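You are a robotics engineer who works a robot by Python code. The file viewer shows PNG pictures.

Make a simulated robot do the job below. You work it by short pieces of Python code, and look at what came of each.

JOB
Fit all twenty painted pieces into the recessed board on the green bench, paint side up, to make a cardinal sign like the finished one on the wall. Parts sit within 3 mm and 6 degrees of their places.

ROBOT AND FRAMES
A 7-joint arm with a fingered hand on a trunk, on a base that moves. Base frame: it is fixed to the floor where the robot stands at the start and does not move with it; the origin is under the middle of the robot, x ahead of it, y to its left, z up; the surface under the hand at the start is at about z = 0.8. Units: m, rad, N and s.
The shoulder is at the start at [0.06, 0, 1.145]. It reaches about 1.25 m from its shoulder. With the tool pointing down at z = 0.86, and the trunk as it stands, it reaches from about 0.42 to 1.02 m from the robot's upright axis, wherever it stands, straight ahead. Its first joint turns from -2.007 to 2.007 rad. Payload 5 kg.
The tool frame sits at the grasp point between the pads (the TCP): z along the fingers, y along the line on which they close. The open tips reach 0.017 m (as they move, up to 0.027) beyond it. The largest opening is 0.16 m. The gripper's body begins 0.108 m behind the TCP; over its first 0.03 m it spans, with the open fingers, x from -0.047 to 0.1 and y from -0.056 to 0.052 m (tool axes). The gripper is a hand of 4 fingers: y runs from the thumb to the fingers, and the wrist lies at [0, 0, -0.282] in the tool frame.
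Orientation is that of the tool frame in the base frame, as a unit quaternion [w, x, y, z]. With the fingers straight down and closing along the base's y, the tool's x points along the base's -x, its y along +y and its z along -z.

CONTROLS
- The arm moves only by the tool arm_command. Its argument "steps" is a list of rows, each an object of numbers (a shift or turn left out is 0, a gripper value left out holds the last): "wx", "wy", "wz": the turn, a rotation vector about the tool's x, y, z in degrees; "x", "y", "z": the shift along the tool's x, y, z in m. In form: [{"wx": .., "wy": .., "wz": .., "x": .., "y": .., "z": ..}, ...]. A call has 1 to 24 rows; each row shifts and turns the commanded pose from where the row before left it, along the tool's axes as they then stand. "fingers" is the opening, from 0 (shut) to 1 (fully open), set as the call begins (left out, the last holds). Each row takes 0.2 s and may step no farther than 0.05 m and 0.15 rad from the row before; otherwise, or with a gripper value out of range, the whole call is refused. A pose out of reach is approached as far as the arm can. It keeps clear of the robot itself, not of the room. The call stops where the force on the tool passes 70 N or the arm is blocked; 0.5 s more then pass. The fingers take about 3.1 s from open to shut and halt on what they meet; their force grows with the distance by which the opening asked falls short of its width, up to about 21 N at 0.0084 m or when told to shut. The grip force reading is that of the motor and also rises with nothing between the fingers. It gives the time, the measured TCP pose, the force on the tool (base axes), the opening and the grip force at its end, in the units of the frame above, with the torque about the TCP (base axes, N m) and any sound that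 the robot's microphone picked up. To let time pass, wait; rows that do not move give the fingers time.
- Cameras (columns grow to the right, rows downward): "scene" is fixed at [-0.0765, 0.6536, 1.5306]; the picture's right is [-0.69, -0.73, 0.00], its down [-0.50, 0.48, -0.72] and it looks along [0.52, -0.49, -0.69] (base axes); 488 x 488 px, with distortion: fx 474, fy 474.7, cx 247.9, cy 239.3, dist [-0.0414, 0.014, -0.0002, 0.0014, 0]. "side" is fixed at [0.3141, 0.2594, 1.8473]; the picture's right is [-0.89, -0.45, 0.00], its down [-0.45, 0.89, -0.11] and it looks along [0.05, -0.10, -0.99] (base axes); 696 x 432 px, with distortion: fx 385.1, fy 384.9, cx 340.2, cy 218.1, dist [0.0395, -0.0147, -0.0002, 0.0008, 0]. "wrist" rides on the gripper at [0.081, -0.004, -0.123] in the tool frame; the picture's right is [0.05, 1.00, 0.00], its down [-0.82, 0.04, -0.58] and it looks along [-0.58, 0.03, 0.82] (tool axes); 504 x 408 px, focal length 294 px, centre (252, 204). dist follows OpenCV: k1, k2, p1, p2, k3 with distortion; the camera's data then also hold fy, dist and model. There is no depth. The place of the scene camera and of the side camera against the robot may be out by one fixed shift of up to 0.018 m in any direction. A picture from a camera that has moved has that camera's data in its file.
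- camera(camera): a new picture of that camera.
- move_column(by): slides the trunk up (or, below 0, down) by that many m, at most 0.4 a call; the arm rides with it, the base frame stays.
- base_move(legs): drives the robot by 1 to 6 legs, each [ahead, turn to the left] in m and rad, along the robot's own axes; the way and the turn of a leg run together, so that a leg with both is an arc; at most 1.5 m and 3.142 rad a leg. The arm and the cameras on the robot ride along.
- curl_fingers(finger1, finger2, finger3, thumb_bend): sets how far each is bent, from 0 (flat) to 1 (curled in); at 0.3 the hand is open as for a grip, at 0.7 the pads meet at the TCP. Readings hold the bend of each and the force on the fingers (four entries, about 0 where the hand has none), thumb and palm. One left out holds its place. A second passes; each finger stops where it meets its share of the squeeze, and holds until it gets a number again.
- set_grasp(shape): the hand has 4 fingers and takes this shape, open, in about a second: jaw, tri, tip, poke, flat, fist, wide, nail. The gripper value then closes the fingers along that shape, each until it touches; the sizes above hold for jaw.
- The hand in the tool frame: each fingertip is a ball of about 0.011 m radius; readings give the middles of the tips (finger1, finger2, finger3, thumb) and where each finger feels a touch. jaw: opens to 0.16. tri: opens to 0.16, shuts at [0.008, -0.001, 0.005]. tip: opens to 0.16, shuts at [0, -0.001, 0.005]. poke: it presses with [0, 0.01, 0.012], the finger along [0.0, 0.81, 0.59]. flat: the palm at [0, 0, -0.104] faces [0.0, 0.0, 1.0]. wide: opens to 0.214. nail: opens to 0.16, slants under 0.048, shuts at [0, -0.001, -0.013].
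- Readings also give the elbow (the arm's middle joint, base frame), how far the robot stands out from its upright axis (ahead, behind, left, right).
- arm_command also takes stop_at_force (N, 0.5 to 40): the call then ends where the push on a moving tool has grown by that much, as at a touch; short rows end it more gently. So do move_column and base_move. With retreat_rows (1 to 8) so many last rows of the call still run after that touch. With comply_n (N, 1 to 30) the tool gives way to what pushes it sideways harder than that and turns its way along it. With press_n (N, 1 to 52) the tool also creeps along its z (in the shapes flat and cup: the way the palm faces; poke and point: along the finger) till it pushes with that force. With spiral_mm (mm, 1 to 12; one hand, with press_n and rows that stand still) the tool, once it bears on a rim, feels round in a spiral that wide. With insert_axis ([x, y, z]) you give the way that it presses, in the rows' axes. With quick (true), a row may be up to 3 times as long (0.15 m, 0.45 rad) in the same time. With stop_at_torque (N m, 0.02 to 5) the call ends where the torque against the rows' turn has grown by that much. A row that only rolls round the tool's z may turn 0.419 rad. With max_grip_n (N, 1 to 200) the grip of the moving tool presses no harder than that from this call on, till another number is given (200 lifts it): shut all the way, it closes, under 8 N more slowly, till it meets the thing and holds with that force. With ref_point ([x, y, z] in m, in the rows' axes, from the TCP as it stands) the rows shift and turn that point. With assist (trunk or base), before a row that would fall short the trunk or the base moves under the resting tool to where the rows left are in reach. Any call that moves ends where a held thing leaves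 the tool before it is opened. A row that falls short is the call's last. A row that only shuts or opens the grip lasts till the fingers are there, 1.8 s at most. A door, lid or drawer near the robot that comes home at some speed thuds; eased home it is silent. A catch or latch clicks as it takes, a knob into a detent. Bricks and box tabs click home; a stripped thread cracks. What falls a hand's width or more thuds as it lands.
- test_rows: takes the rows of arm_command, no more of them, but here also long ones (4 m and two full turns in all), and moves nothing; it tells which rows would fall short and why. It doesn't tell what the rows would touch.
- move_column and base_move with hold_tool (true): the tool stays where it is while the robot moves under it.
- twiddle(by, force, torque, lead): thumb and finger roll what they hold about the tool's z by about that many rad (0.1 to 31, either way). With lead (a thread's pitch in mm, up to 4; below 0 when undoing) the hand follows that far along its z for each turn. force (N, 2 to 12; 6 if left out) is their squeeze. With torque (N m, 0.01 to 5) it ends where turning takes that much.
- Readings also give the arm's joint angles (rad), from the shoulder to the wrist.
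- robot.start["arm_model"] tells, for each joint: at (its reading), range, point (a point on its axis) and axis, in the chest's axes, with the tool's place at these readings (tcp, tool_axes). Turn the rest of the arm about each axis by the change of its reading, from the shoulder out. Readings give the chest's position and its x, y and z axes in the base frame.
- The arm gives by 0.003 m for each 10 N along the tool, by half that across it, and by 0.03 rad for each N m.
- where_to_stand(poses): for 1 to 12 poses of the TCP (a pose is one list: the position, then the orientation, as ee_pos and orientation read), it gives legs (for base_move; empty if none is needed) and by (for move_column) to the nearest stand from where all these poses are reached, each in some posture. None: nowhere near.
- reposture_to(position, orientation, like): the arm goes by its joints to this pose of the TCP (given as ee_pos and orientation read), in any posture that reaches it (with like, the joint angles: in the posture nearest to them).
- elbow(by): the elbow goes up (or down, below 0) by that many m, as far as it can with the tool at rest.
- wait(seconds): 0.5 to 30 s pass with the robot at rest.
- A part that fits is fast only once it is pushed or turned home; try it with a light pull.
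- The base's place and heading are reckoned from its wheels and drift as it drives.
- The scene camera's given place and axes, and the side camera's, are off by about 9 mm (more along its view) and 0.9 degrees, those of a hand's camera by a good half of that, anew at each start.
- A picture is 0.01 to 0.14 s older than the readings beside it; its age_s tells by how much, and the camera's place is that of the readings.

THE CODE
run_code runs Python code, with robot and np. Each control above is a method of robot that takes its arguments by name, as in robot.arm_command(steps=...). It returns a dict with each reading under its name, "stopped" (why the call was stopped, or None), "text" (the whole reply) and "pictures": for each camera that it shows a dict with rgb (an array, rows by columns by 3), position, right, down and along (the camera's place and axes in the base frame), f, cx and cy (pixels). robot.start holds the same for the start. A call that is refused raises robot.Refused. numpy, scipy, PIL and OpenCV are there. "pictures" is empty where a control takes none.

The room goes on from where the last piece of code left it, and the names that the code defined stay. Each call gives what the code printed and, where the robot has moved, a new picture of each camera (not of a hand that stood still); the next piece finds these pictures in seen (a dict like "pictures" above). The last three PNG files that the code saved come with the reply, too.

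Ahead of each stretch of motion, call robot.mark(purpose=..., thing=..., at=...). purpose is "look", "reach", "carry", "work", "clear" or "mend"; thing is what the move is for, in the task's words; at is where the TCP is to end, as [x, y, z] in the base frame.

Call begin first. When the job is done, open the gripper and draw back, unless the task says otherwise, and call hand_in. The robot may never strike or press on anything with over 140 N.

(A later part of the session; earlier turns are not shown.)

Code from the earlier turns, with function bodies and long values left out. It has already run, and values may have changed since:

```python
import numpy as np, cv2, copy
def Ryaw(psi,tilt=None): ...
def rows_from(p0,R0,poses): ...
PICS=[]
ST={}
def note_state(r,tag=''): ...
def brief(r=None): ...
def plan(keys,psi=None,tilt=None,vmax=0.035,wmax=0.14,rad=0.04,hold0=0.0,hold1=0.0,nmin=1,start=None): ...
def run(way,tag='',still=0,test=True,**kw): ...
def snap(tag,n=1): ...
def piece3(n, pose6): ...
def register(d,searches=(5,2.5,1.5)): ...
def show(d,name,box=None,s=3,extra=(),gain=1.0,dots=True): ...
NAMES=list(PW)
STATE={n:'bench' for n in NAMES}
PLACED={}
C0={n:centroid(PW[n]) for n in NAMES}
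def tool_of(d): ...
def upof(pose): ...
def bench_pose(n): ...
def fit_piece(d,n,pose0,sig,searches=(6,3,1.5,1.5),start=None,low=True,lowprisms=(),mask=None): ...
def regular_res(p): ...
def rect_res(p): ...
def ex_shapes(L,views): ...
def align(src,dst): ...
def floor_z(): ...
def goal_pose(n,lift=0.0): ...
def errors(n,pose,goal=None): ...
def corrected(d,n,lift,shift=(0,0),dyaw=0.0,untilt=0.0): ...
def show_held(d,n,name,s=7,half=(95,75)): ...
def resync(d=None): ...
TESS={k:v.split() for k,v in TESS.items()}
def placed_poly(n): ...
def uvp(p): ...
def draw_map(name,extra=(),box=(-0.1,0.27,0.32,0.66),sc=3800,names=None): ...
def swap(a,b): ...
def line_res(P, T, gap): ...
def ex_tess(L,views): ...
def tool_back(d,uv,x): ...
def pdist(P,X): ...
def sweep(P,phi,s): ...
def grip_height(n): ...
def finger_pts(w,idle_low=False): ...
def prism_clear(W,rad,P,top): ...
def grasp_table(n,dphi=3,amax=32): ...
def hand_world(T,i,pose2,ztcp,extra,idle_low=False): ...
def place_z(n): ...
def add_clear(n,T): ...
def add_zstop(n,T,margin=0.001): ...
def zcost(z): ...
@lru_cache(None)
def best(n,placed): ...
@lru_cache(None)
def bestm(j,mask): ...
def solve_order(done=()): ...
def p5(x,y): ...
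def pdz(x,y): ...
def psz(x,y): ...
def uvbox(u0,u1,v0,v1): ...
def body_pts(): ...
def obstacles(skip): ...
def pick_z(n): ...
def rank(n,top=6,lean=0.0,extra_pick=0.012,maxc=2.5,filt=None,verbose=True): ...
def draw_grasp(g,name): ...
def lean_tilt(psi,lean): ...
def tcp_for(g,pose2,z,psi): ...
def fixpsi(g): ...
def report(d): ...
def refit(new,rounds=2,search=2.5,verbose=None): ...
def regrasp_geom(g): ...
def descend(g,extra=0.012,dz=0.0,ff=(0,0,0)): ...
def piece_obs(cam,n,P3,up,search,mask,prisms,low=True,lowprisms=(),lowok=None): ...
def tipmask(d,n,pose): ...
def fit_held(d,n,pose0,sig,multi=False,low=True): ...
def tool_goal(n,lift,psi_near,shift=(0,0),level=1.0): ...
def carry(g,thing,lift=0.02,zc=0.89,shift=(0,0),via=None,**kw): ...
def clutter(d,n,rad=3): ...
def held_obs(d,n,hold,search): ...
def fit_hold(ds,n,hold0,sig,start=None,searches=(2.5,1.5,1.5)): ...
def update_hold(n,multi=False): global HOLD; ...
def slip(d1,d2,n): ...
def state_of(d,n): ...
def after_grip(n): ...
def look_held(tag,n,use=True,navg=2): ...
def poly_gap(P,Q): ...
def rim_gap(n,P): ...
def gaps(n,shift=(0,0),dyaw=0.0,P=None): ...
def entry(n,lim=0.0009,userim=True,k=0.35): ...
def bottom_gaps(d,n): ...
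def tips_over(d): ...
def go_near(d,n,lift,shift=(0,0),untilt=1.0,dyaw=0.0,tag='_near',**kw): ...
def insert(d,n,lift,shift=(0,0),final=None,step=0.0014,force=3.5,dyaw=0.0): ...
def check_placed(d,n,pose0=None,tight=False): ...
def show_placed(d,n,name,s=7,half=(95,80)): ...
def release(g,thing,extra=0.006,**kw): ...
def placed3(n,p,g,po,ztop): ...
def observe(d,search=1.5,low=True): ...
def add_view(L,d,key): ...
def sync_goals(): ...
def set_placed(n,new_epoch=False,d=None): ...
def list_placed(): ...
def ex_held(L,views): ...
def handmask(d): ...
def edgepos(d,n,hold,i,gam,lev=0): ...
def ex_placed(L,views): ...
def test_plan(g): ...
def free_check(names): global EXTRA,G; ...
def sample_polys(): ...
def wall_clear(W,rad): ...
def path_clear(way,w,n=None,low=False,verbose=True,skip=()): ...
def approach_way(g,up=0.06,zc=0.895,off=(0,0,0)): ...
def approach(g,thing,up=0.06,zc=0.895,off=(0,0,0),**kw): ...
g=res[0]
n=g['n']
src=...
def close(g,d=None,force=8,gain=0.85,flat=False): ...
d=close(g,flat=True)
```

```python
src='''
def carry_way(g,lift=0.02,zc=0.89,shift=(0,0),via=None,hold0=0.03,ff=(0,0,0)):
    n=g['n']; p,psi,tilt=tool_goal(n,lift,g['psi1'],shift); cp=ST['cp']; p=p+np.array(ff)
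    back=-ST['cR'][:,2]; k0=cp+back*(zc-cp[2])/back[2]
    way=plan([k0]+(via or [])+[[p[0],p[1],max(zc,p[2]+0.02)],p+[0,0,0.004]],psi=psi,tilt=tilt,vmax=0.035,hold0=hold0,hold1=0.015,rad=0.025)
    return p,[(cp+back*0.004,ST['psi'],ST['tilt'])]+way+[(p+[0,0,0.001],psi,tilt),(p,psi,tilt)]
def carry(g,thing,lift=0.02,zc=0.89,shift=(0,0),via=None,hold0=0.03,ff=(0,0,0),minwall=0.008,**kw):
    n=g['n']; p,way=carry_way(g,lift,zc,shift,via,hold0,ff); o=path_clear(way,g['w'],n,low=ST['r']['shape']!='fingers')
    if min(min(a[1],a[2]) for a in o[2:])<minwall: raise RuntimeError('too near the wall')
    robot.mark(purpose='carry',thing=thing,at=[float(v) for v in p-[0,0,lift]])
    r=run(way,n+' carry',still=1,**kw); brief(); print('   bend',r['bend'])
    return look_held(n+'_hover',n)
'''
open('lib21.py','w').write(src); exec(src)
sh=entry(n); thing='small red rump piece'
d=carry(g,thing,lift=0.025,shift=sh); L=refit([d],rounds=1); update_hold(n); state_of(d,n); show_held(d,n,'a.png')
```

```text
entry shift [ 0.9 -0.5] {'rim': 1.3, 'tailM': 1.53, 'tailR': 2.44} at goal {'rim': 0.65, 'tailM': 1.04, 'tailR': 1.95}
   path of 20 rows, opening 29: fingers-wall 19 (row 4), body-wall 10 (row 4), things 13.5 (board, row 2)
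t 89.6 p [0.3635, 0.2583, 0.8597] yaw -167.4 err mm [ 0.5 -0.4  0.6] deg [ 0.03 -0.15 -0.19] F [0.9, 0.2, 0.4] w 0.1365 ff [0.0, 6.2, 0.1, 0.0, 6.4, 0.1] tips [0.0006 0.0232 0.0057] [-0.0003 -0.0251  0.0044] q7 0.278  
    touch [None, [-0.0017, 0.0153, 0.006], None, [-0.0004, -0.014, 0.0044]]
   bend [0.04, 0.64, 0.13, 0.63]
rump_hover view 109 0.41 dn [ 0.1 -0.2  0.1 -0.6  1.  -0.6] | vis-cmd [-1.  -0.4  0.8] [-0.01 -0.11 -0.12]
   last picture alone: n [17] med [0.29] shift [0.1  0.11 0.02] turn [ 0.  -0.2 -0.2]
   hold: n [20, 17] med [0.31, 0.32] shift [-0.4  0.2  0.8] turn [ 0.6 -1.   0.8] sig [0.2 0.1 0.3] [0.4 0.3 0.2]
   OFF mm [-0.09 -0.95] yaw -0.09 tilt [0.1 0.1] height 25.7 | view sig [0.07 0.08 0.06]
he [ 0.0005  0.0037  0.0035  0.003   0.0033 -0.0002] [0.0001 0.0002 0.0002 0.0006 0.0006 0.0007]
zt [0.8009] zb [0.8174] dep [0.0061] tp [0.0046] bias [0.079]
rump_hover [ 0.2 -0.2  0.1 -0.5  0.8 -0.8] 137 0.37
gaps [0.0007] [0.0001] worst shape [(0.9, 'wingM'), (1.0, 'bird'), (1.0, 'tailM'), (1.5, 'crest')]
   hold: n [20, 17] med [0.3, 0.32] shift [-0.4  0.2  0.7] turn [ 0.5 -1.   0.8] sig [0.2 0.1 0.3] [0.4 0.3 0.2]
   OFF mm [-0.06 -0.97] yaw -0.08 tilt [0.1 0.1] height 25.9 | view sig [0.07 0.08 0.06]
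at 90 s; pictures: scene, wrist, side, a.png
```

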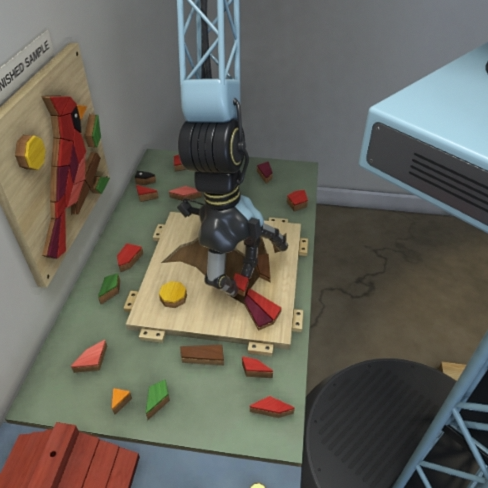

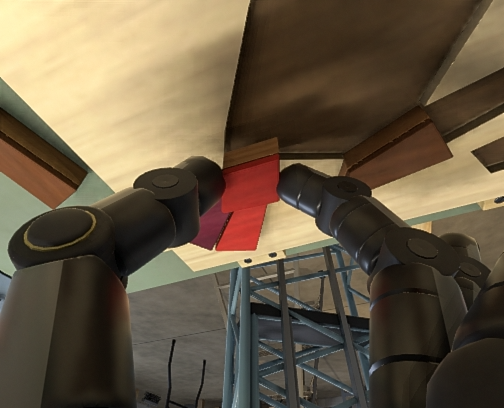

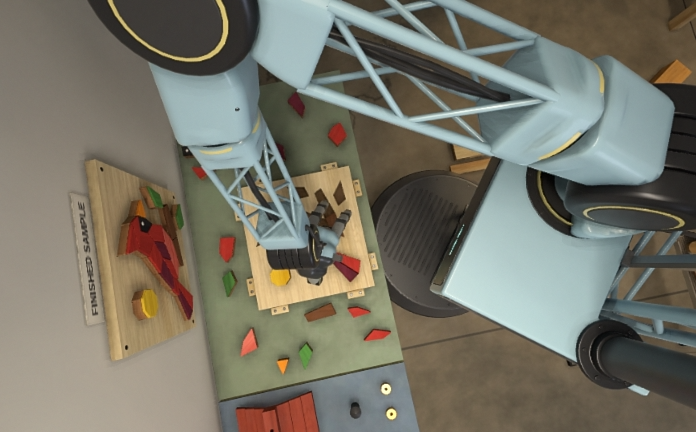

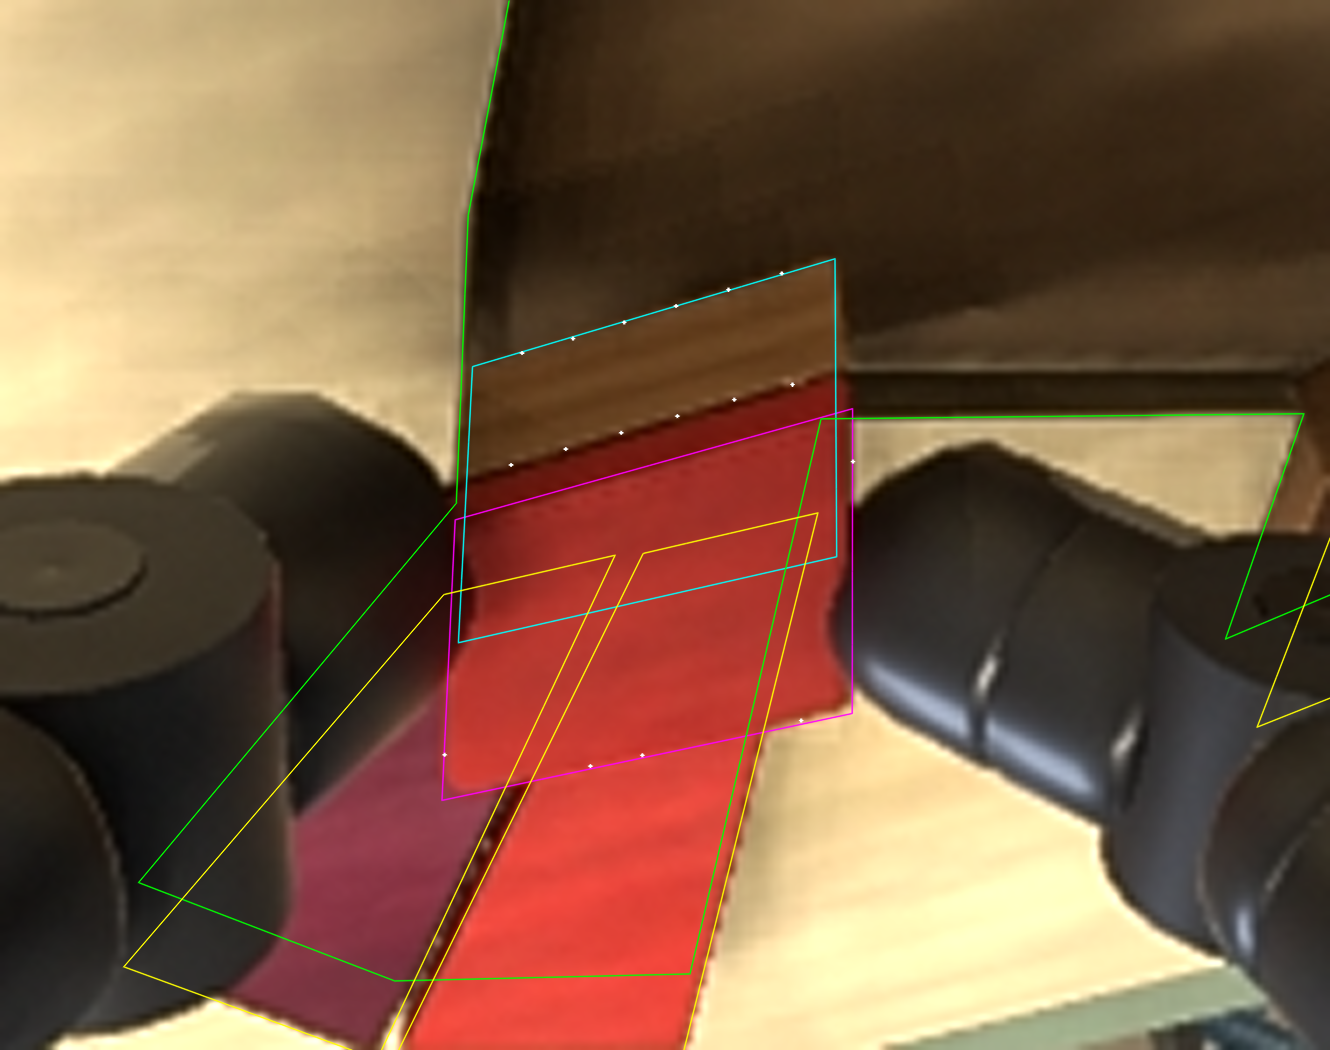

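```python
d=go_near(PICS[-1],n,0.0085,sh,untilt=0.5,stop_at_force=4); show_held(d,n,'a.png')
```

```text
t 90.9 p [0.3631, 0.2569, 0.8423] yaw -167.4 err mm [-0.9 -2.3  0.6] deg [ 0.06 -0.11 -0.26] F [0.5, 0.1, -0.5] w 0.1365 ff [0.1, 6.4, 0.0, 0.1, 6.3, 0.0] tips [0.0006 0.0232 0.0057] [-0.0003 -0.0251  0.0044] q7 0.312  
    touch [None, [-0.002, 0.0149, 0.0059], None, [0.0004, -0.0145, 0.0035]]
rump_near view 98 0.32 dn [-0.5 -0.4  0.2  0.4  0.  -0.4] | vis-cmd [-0.9 -1.3  1. ] [ 0.05 -0.11 -0.26]
   last picture alone: n [14] med [0.26] shift [-0.11 -0.24  0.03] turn [-0.1 -0.2 -0.4]
   hold: n [20, 17, 13] med [0.34, 0.26, 0.33] shift [-0.4  0.1  0.8] turn [ 0.5 -1.   0.7] sig [0.1 0.1 0.2] [0.4 0.3 0.2]
   OFF mm [ 0.96 -1.35] yaw -0.11 tilt [0.  0.1] height 8.6 | view sig [0.06 0.07 0.06]
   gaps of the bottom {'rim': 0.95, 'tailM': 1.19, 'tailR': 2.03}
   tips over the board (finger, thumb) [7.9, 7.1]
at 91 s; pictures: scene, wrist, side, a.png
```

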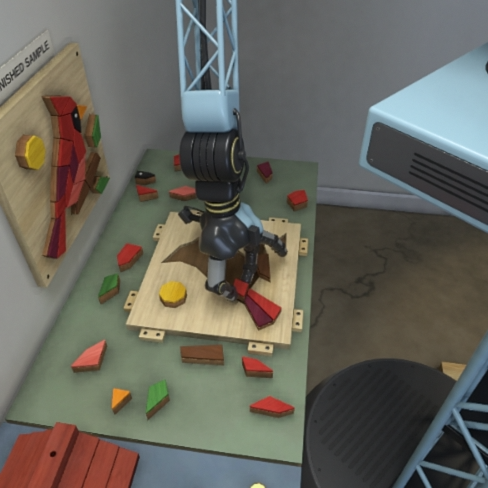

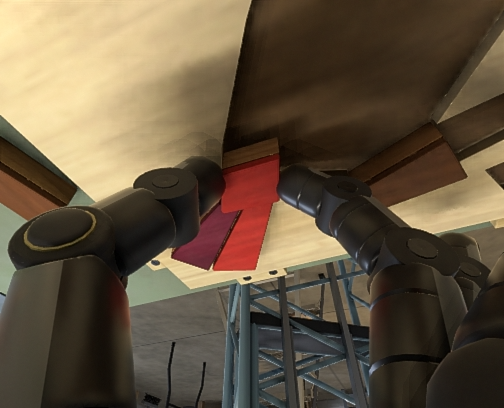

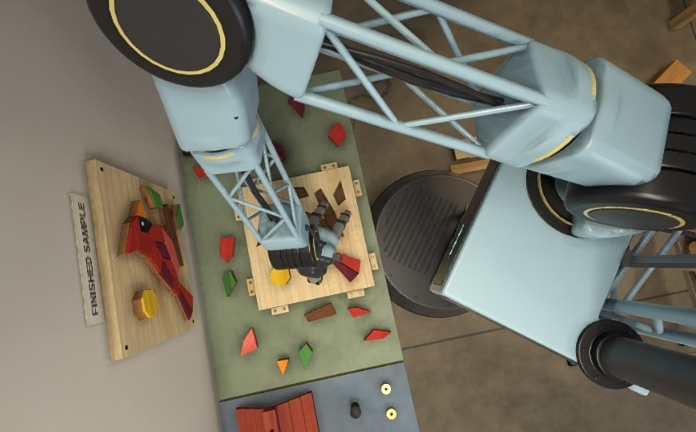

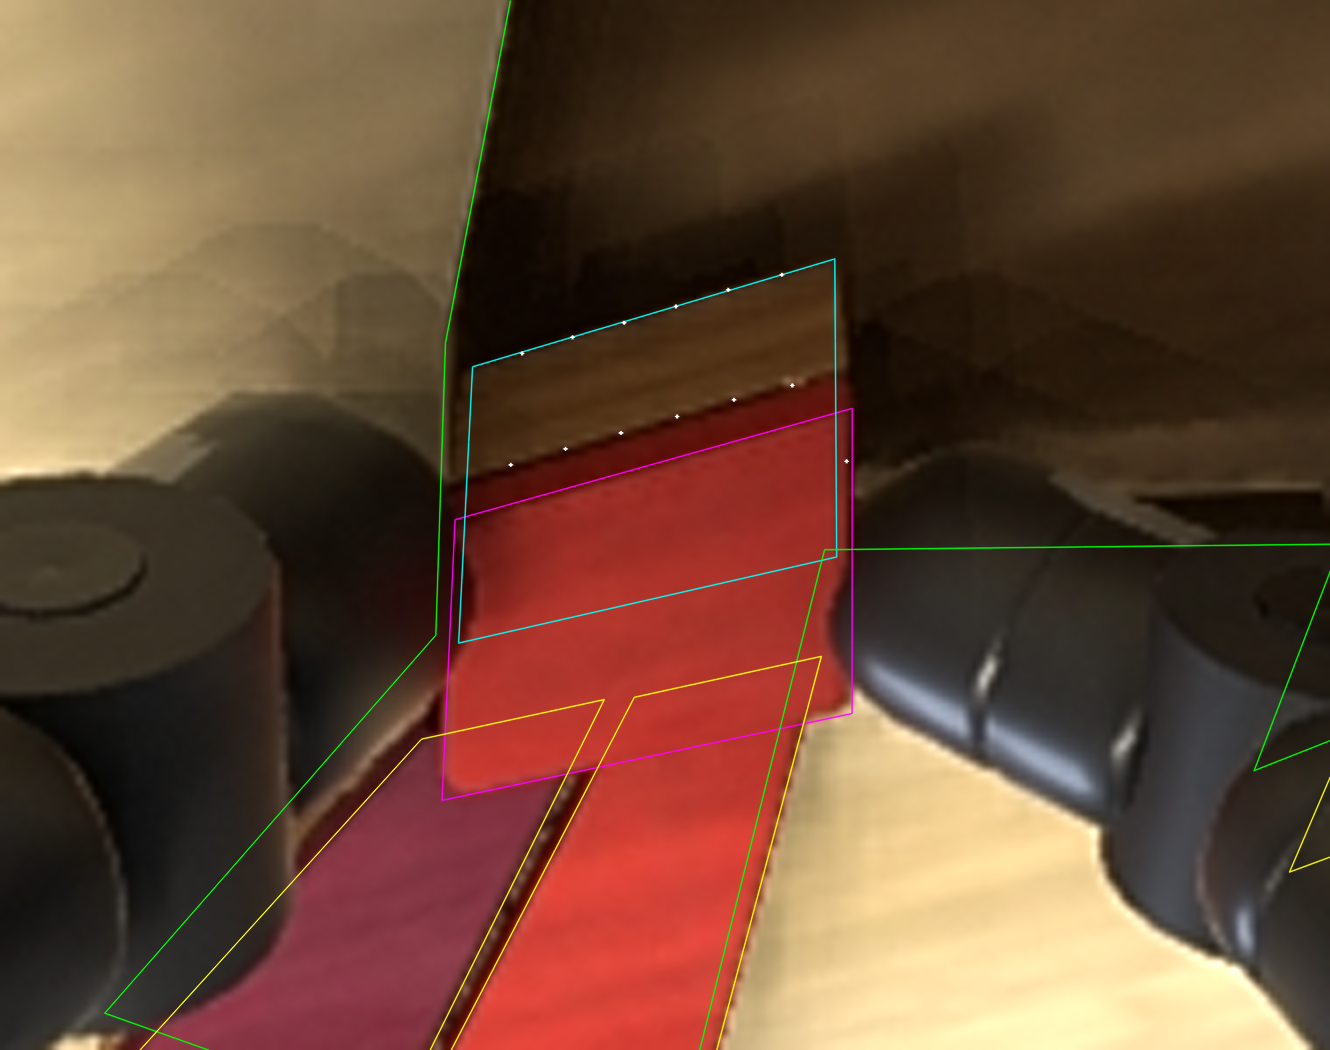

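```python
d=insert(PICS[-1],n,0.0025,(0.0008,-0.0006),final=(0,0)); show_held(d,n,'a.png')
```

```text
t 92.7 p [0.3625, 0.2574, 0.8373] yaw -167.3 err mm [-0.5 -3.1  1.6] deg [ 0.17  0.02 -0.27] F [0.2, -0.2, 1.4] w 0.136 ff [0.0, 7.1, 0.0, 0.0, 7.7, 0.0] tips [0.0006 0.0232 0.0057] [-0.0003 -0.0251  0.0044] q7 0.323 STOP: stopped in row 6: the force on the tool changed by as much as was asked; the commanded pose now lies on the row's line, as far along as the tool got
    touch [None, [-0.0013, 0.015, 0.0062], None, [0.001, -0.016, 0.006]]
   mean force None
rump_in view 105 0.4 dn [ 0.1  0.9  0.2 -0.9  1.1 -0.4] | vis-cmd [-0.3 -0.9  1.7] [ 0.09 -0.11 -0.41]
   last picture alone: n [8] med [0.2] shift [-0.09  0.02  0.02] turn [-0.   0.1 -0.7]
   OFF mm [0.56 0.34] yaw -0.14 tilt [0.  0.1] height 3.2 | view sig [0.06 0.06 0.06]
   gaps of the bottom {'rim': 0.35, 'tailM': 1.76, 'tailR': 2.59}
   tips over the board (finger, thumb) [2.5, 1.7]
at 93 s; pictures: scene, wrist, side, a.png
```

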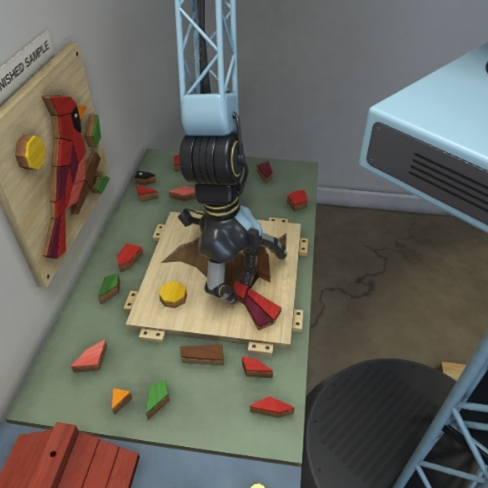

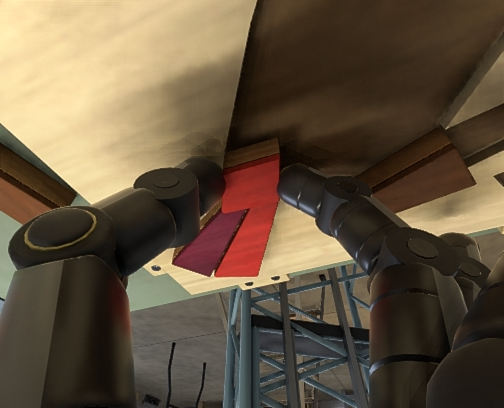

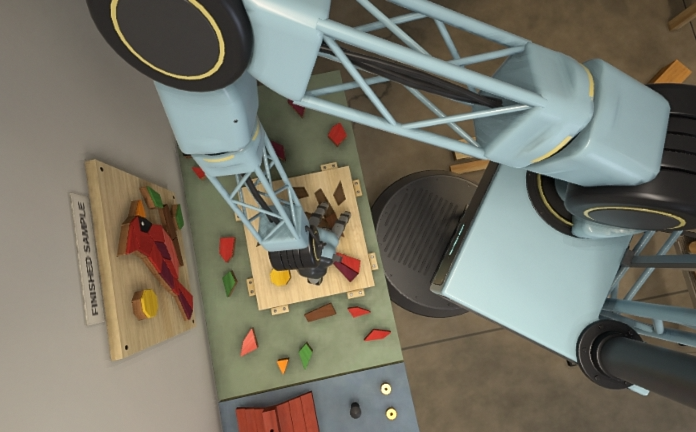

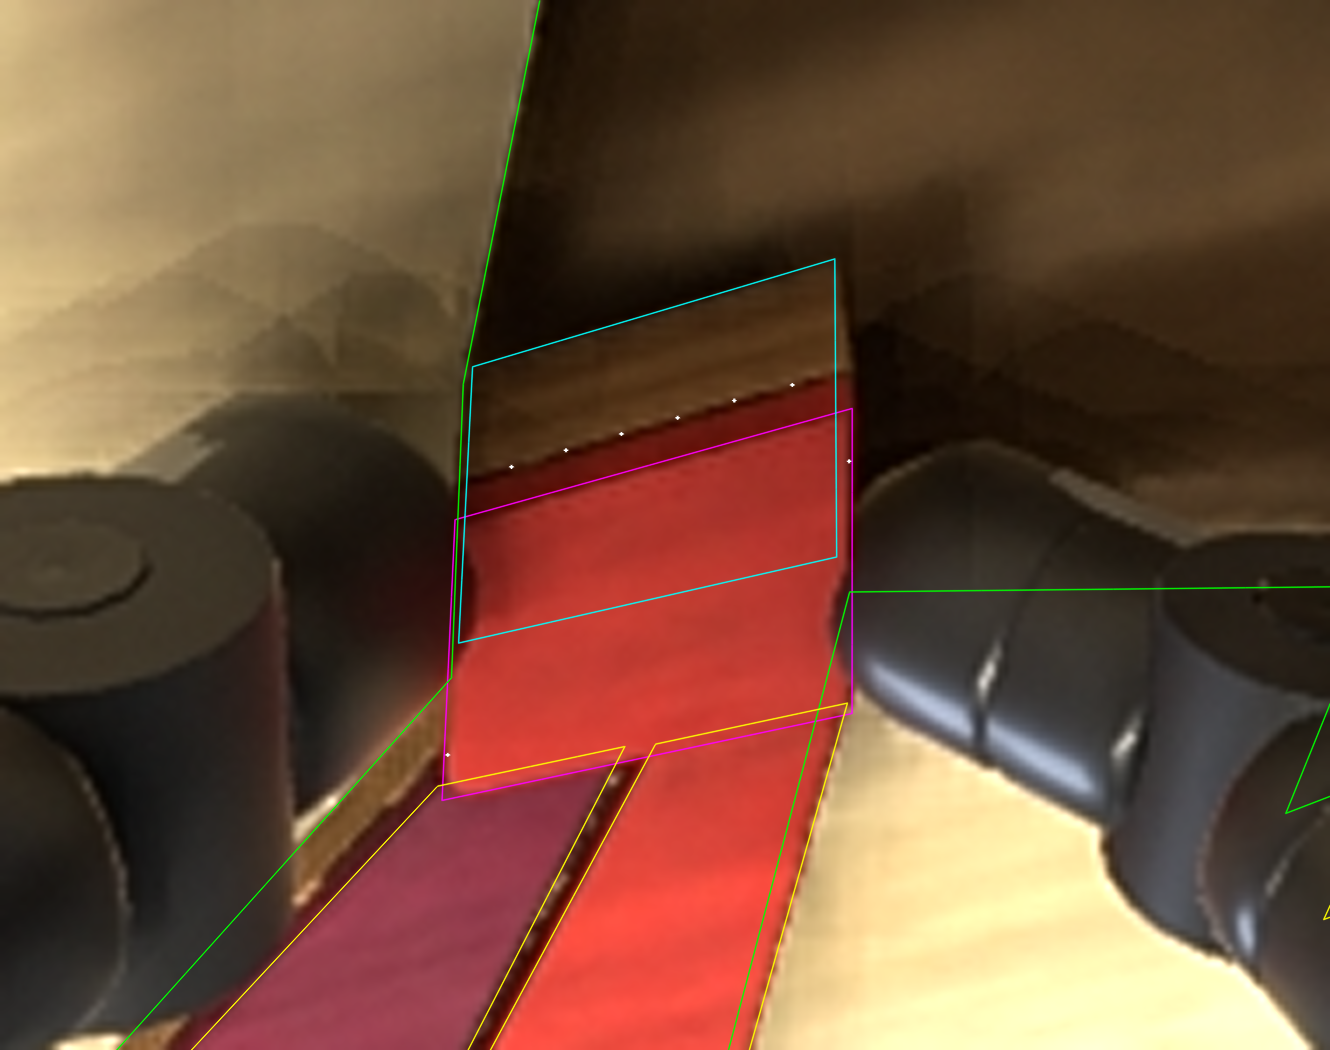

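```python
src='''
def release(g,thing,extra=0.006,rise=0.0,**kw):
    n=g['n']; t=ST['tips']; half=max(t[1][1]+0.001,-t[3][1]-0.001)   # the opening is symmetric about y=-0.001
    w=max(g['w'],2*half-0.019)+extra
    robot.mark(purpose='clear',thing=thing,at=[float(ST['cp'][0]),float(ST['cp'][1]),0.89])
    rows=[dict(x=0.0)] if rise==0 else rows_from(ST['cp'],ST['cR'],[(ST['cp']+[0,0,rise],ST['cR'])])+[dict(x=0.0)]
    r=robot.arm_command(steps=rows,fingers=w/0.16,**kw); ST['cp']=ST['cp']+[0,0,rise]; note_state(r,n+' open'); print('   open to',round(w,4)); brief(); print('   bend',r['bend'])
    STATE[n]='placed'; PLACED[n]=goal_pose(n); d=snap(n+'_free',3); register(d,(4,2,1.5)); report(d)
    if r['stopped']: resync(d)
    check_placed(d,n); set_placed(n,d=d); return d
'''
open('lib22.py','w').write(src); exec(src)
d=release(g,thing,rise=0.0006); show_placed(d,n,'a.png'); L=refit([d],rounds=1); list_placed()
```

```text
open to 0.0354
t 94.0 p [0.3628, 0.2575, 0.8375] yaw -167.3 err mm [-0.2 -3.  -0.1] deg [ 0.17  0.02 -0.27] F [0.3, -1.6, 0.5] w 0.0349 ff [0.1, 0.1, 0.1, 0.0, 0.4, 0.0] tips [-0.0002  0.0262  0.0059] [ 0.0002 -0.0287  0.0048] q7 0.321  
    touch [None, None, None, [0.0082, -0.0331, 0.0182]]
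   bend [0.04, 0.62, 0.12, 0.61]
rump_free view 109 0.51 dn [ 0.1  0.8  0.2 -0.9  1.  -0.5] | vis-cmd [-0.1 -0.8 -0.1] [ 0.07 -0.11 -0.4 ]
   free fit: n 22 med 0.30 off [0.91 0.12] yaw -2.20 tilt [-1.1  1.6] height -0.1 sig [0.3 0.1 0.5] [0.6 0.7 0.5]
   flat fit: n 22 med 1.31 off [1.43 0.48] yaw -1.36 sig [0.07 0.05]
   gaps {'rim': -0.07, 'tailM': 2.77, 'tailR': 3.2}
he [ 0.0006  0.0038  0.0035  0.003   0.0033 -0.0002] [0.0001 0.0002 0.0002 0.0005 0.0006 0.0007]
zt [0.8009] zb [0.8174] dep [0.006] tp [0.0046] bias [0.0689]
rump_free [ 0.1  0.8  0.3 -0.9  1.  -0.8] 142 0.52
gaps [0.0007] [0.0001] worst shape [(0.9, 'wingM'), (1.0, 'bird'), (1.0, 'tailM'), (1.5, 'crest')]
   branchL [-0.69  0.46] -0.12 {'rim': 0.1}
   rump [1.45 0.47] -1.18 {'rim': -0.0, 'tailM': 2.7, 'tailR': 3.3}
   tailR [-0.48 -0.2 ] -0.19 {'rim': 0.2, 'tailM': 2.0, 'rump': 3.3}
   tailM [0.02 0.55] 0.15 {'rim': 0.2, 'tailR': 2.0, 'rump': 2.7}
   sun [-0.06  0.21] -0.08 {'rim': 0.5}
at 94 s; pictures: scene, wrist, side, a.png
```

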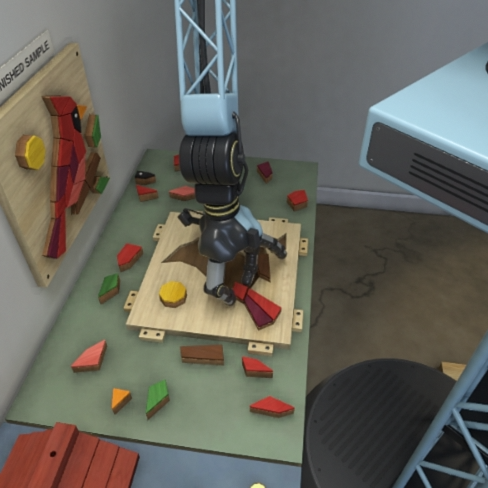

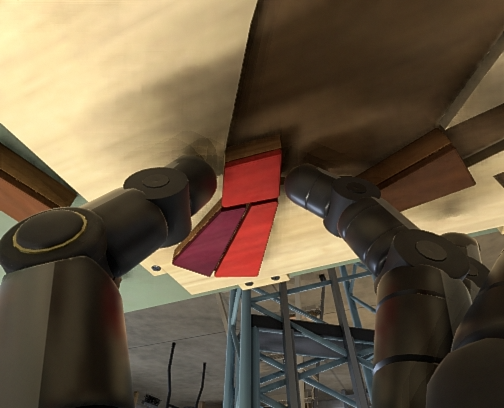

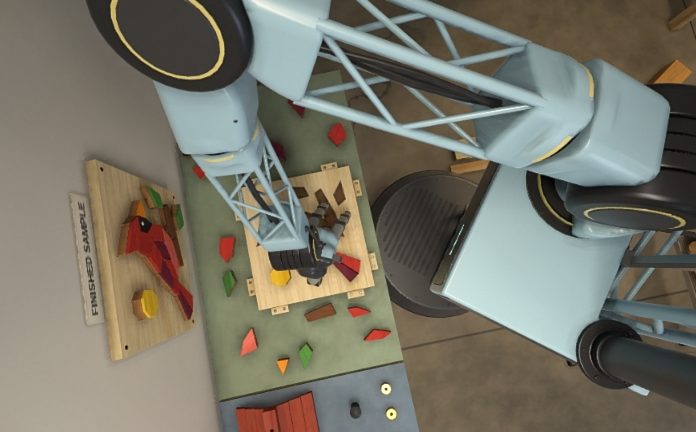

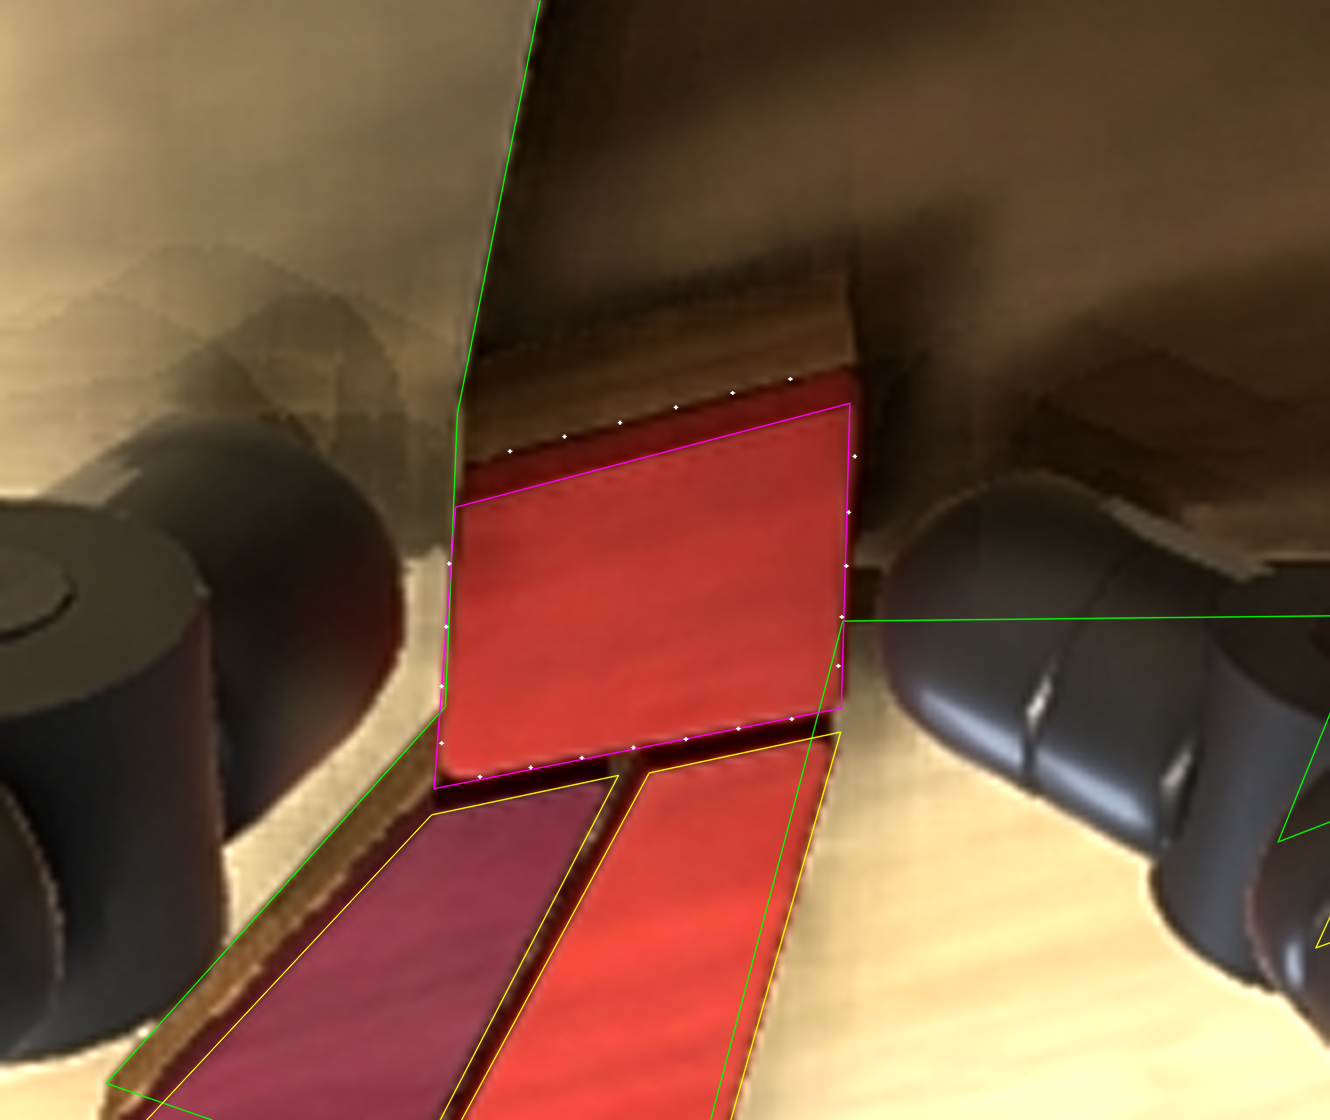

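```python
draw_map('a.png',[(piece3(k,PLACED[k])[:,:2],(0,160,0)) for k in PLACED])
for m in NAMES:
    if STATE[m]=='bench':
        gp=gaps(m)
        if len(gp)>1: print(m,{k:round(v*1000,2) for k,v in gp.items()})
print(TESS)
```

```text
belly2 {'rim': np.float64(0.74), 'branchL': np.float64(1.19), 'tailR': np.float64(2.95), 'rump': np.float64(2.6)}
branchR {'rim': np.float64(0.76), 'branchL': np.float64(2.18)}
wingR {'rim': np.float64(1.86), 'tailR': np.float64(3.43), 'rump': np.float64(0.96)}
belly1 {'rim': np.float64(0.73), 'branchL': np.float64(2.17)}
wingM {'rim': np.float64(0.75), 'rump': np.float64(-0.23)}
{'crest': ['W', 'B', 'A'], 'forehead': ['W', 'X1', 'C', 'B'], 'beak': ['E', 'D', 'C'], 'mask': ['X1', 'X2', 'F', 'E', 'C'], 'cheek': ['W', 'U', 'X3', 'X2', 'X1'], 'breast': ['X2', 'X3', 'X5', 'G', 'F'], 'back': ['U', 'T', 'X4', 'X3'], 'wingD': ['X3', 'X4', 'X6', 'X5'], 'wingM': ['T', 'S', 'X7', 'X4'], 'wingR': ['X4', 'X7', 'N', 'X6'], 'rump': ['S', 'R', 'N', 'X7'], 'tailM': ['R', 'Q', 'P', 'X8'], 'tailR': ['X8', 'P', 'O', 'N'], 'belly1': ['X5', 'X6', 'H', 'G'], 'belly2': ['X6', 'N', 'M', 'H'], 'branchL': ['M', 'L', 'K', 'H'], 'branchR': ['H', 'K', 'J', 'I']}
at 94 s; pictures: a.png
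```

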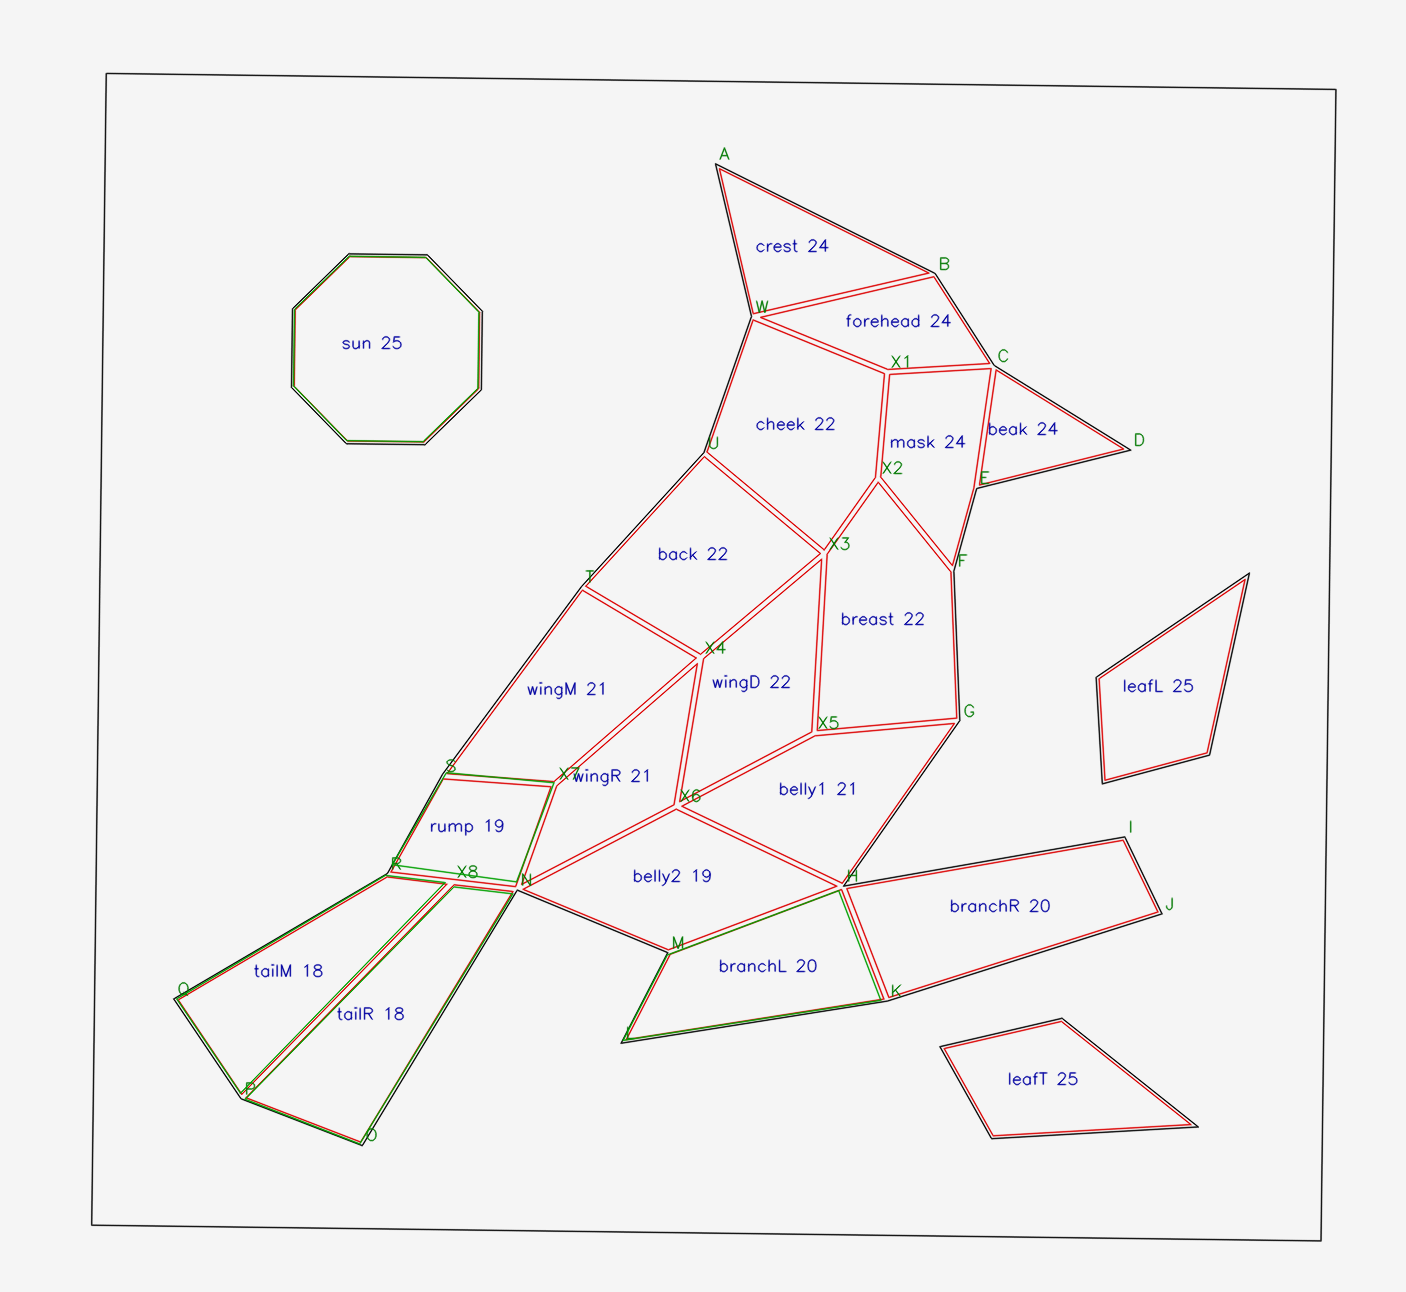

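```python
LOWPEN=1.5
res=rank('belly2'); draw_grasp(res[0],'a.png'); test_plan(res[0])
```

```text
1.52 psi -165 -> -83 a 14 com 3 w 35.3 vd 9 12 zs 3.5 {'pick_wall': 51, 'pick': 27, 'pick_hi': 29, 'pick_lo': 18, 'place_wall': 214, 'place_hi': 23, 'place_lo': 64}
1.53 psi -165 -> -83 a 14 com 4 w 35.3 vd 8 13 zs 0.9 {'pick_wall': 50, 'pick': 27, 'pick_hi': 28, 'pick_lo': 17, 'place_wall': 214, 'place_hi': 21, 'place_lo': 63}
1.60 psi -162 -> -80 a 9 com 5 w 35.0 vd 5 13 zs 1.6 {'pick_wall': 47, 'pick': 27, 'pick_hi': 22, 'pick_lo': 11, 'place_wall': 211, 'place_hi': 21, 'place_lo': 62}
1.79 psi -165 -> -83 a 14 com 5 w 35.4 vd 7 14 zs 0.9 {'pick_wall': 49, 'pick': 28, 'pick_hi': 27, 'pick_lo': 16, 'place_wall': 213, 'place_hi': 21, 'place_lo': 63}
1.87 psi -162 -> -80 a 9 com 6 w 35.1 vd 4 14 zs 0.9 {'pick_wall': 46, 'pick': 27, 'pick_hi': 21, 'pick_lo': 10, 'place_wall': 211, 'place_hi': 21, 'place_lo': 61}
2.10 psi -165 -> -83 a 14 com 6 w 35.4 vd 6 15 zs 0.9 {'pick_wall': 48, 'pick': 29, 'pick_hi': 26, 'pick_lo': 15, 'place_wall': 213, 'place_hi': 21, 'place_lo': 63}
every row is in reach
at 94 s; pictures: scene, wrist, side, a.png
```

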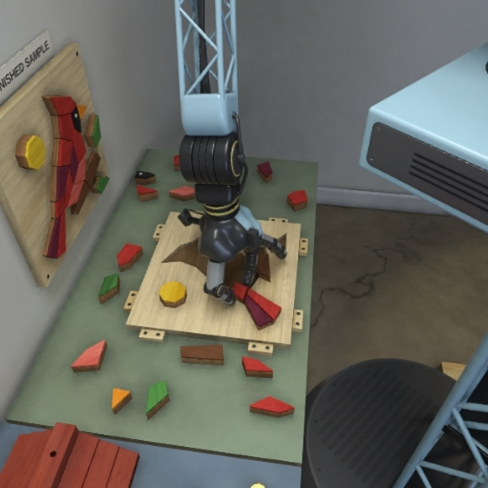

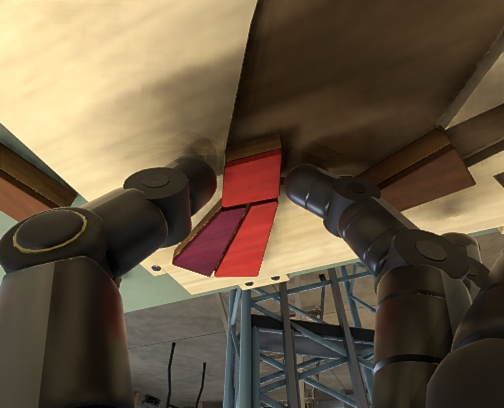

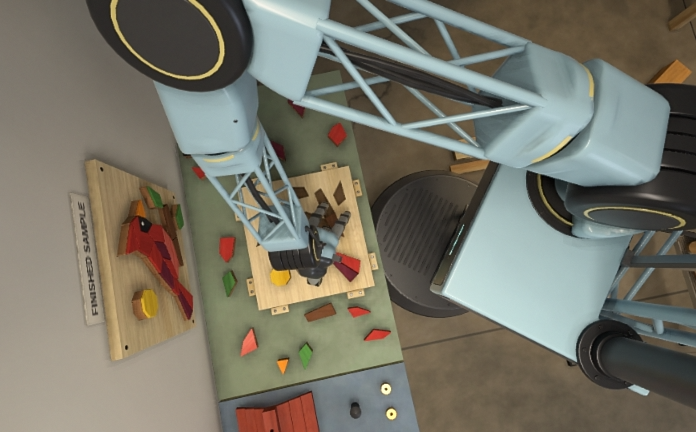

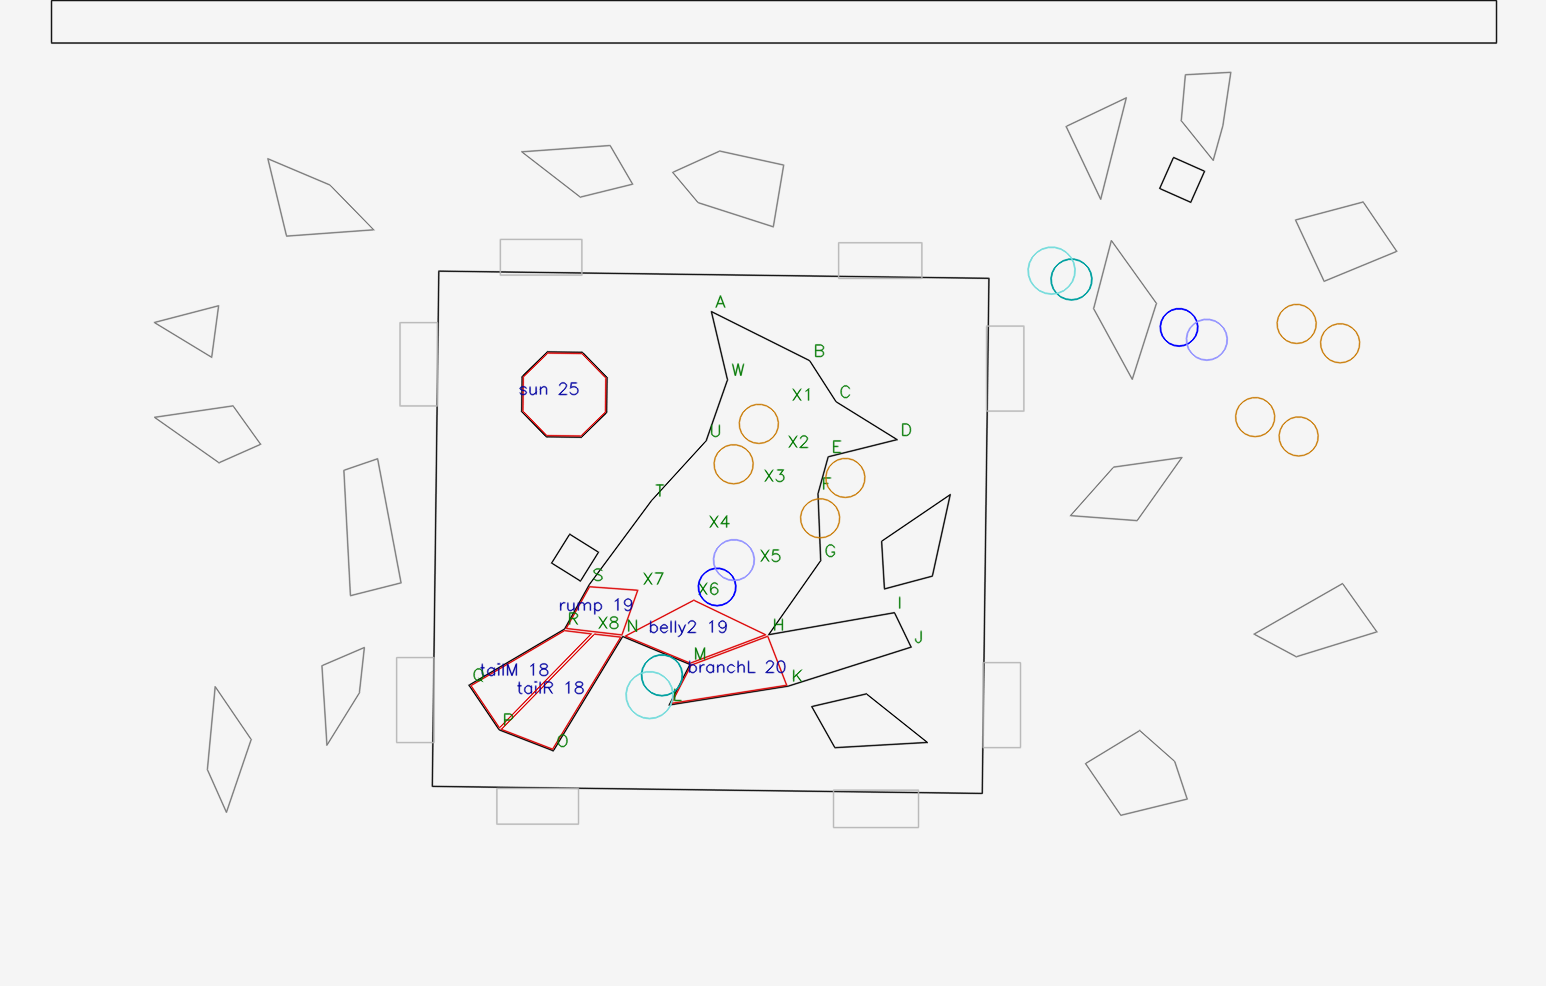

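```python
g=res[1]; n=g['n']; thing='pink lower belly piece'
path_clear(approach_way(g)[1],0.035,n)
d=approach(g,thing); L=refit([d],rounds=2,search=3); show(d,'a.png'); list_placed()
```

```text
path of 13 rows, opening 35: fingers-wall 109 (row 13), body-wall 50 (row 13), things 27.2 (rump, row 2)
t 97.1 p [0.6947, 0.1299, 0.8864] yaw -165.2 err mm [ 1.6 -3.1  2.1] deg [ 0.1   0.13 -0.18] F [0.4, 0.1, -0.2] w 0.036 ff [0.1, 0.0, 0.0, 0.1, 0.0, 0.1] tips [-0.0004  0.0279  0.006 ] [ 0.0006 -0.0298  0.0039] q7 -0.756  
belly2_pre view 139 0.62 dn [ 1.3  0.6  0.8 -1.7 -2.6 -0.6] | vis-cmd [ 0.5 -3.2  3. ] [ 0.31  0.15 -0.16]
he [ 0.0006  0.0038  0.0035  0.0029  0.0034 -0.0004] [0.0001 0.0002 0.0002 0.0005 0.0006 0.0007]
zt [0.8009] zb [0.8174] dep [0.0061] tp [0.0046] bias [0.1098]
belly2_pre [ 0.9  0.5  0.5 -1.2 -1.6 -0.8] 170 0.37
gaps [0.0007] [0.0001] worst shape [(0.9, 'tailM'), (0.9, 'wingD'), (1.0, 'bird'), (1.4, 'crest')]
   branchL [-0.65  0.45] -0.11 {'rim': 0.2}
   rump [1.49 0.48] -1.08 {'rim': 0.1, 'tailM': 2.8, 'tailR': 3.3}
   tailR [-0.45 -0.22] -0.17 {'rim': 0.2, 'tailM': 2.0, 'rump': 3.3}
   tailM [0.06 0.5 ] 0.18 {'rim': 0.2, 'tailR': 2.0, 'rump': 2.8}
   sun [-0.07  0.18] -0.06 {'rim': 0.6}
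at 97 s; pictures: scene, wrist, side, a.png
```

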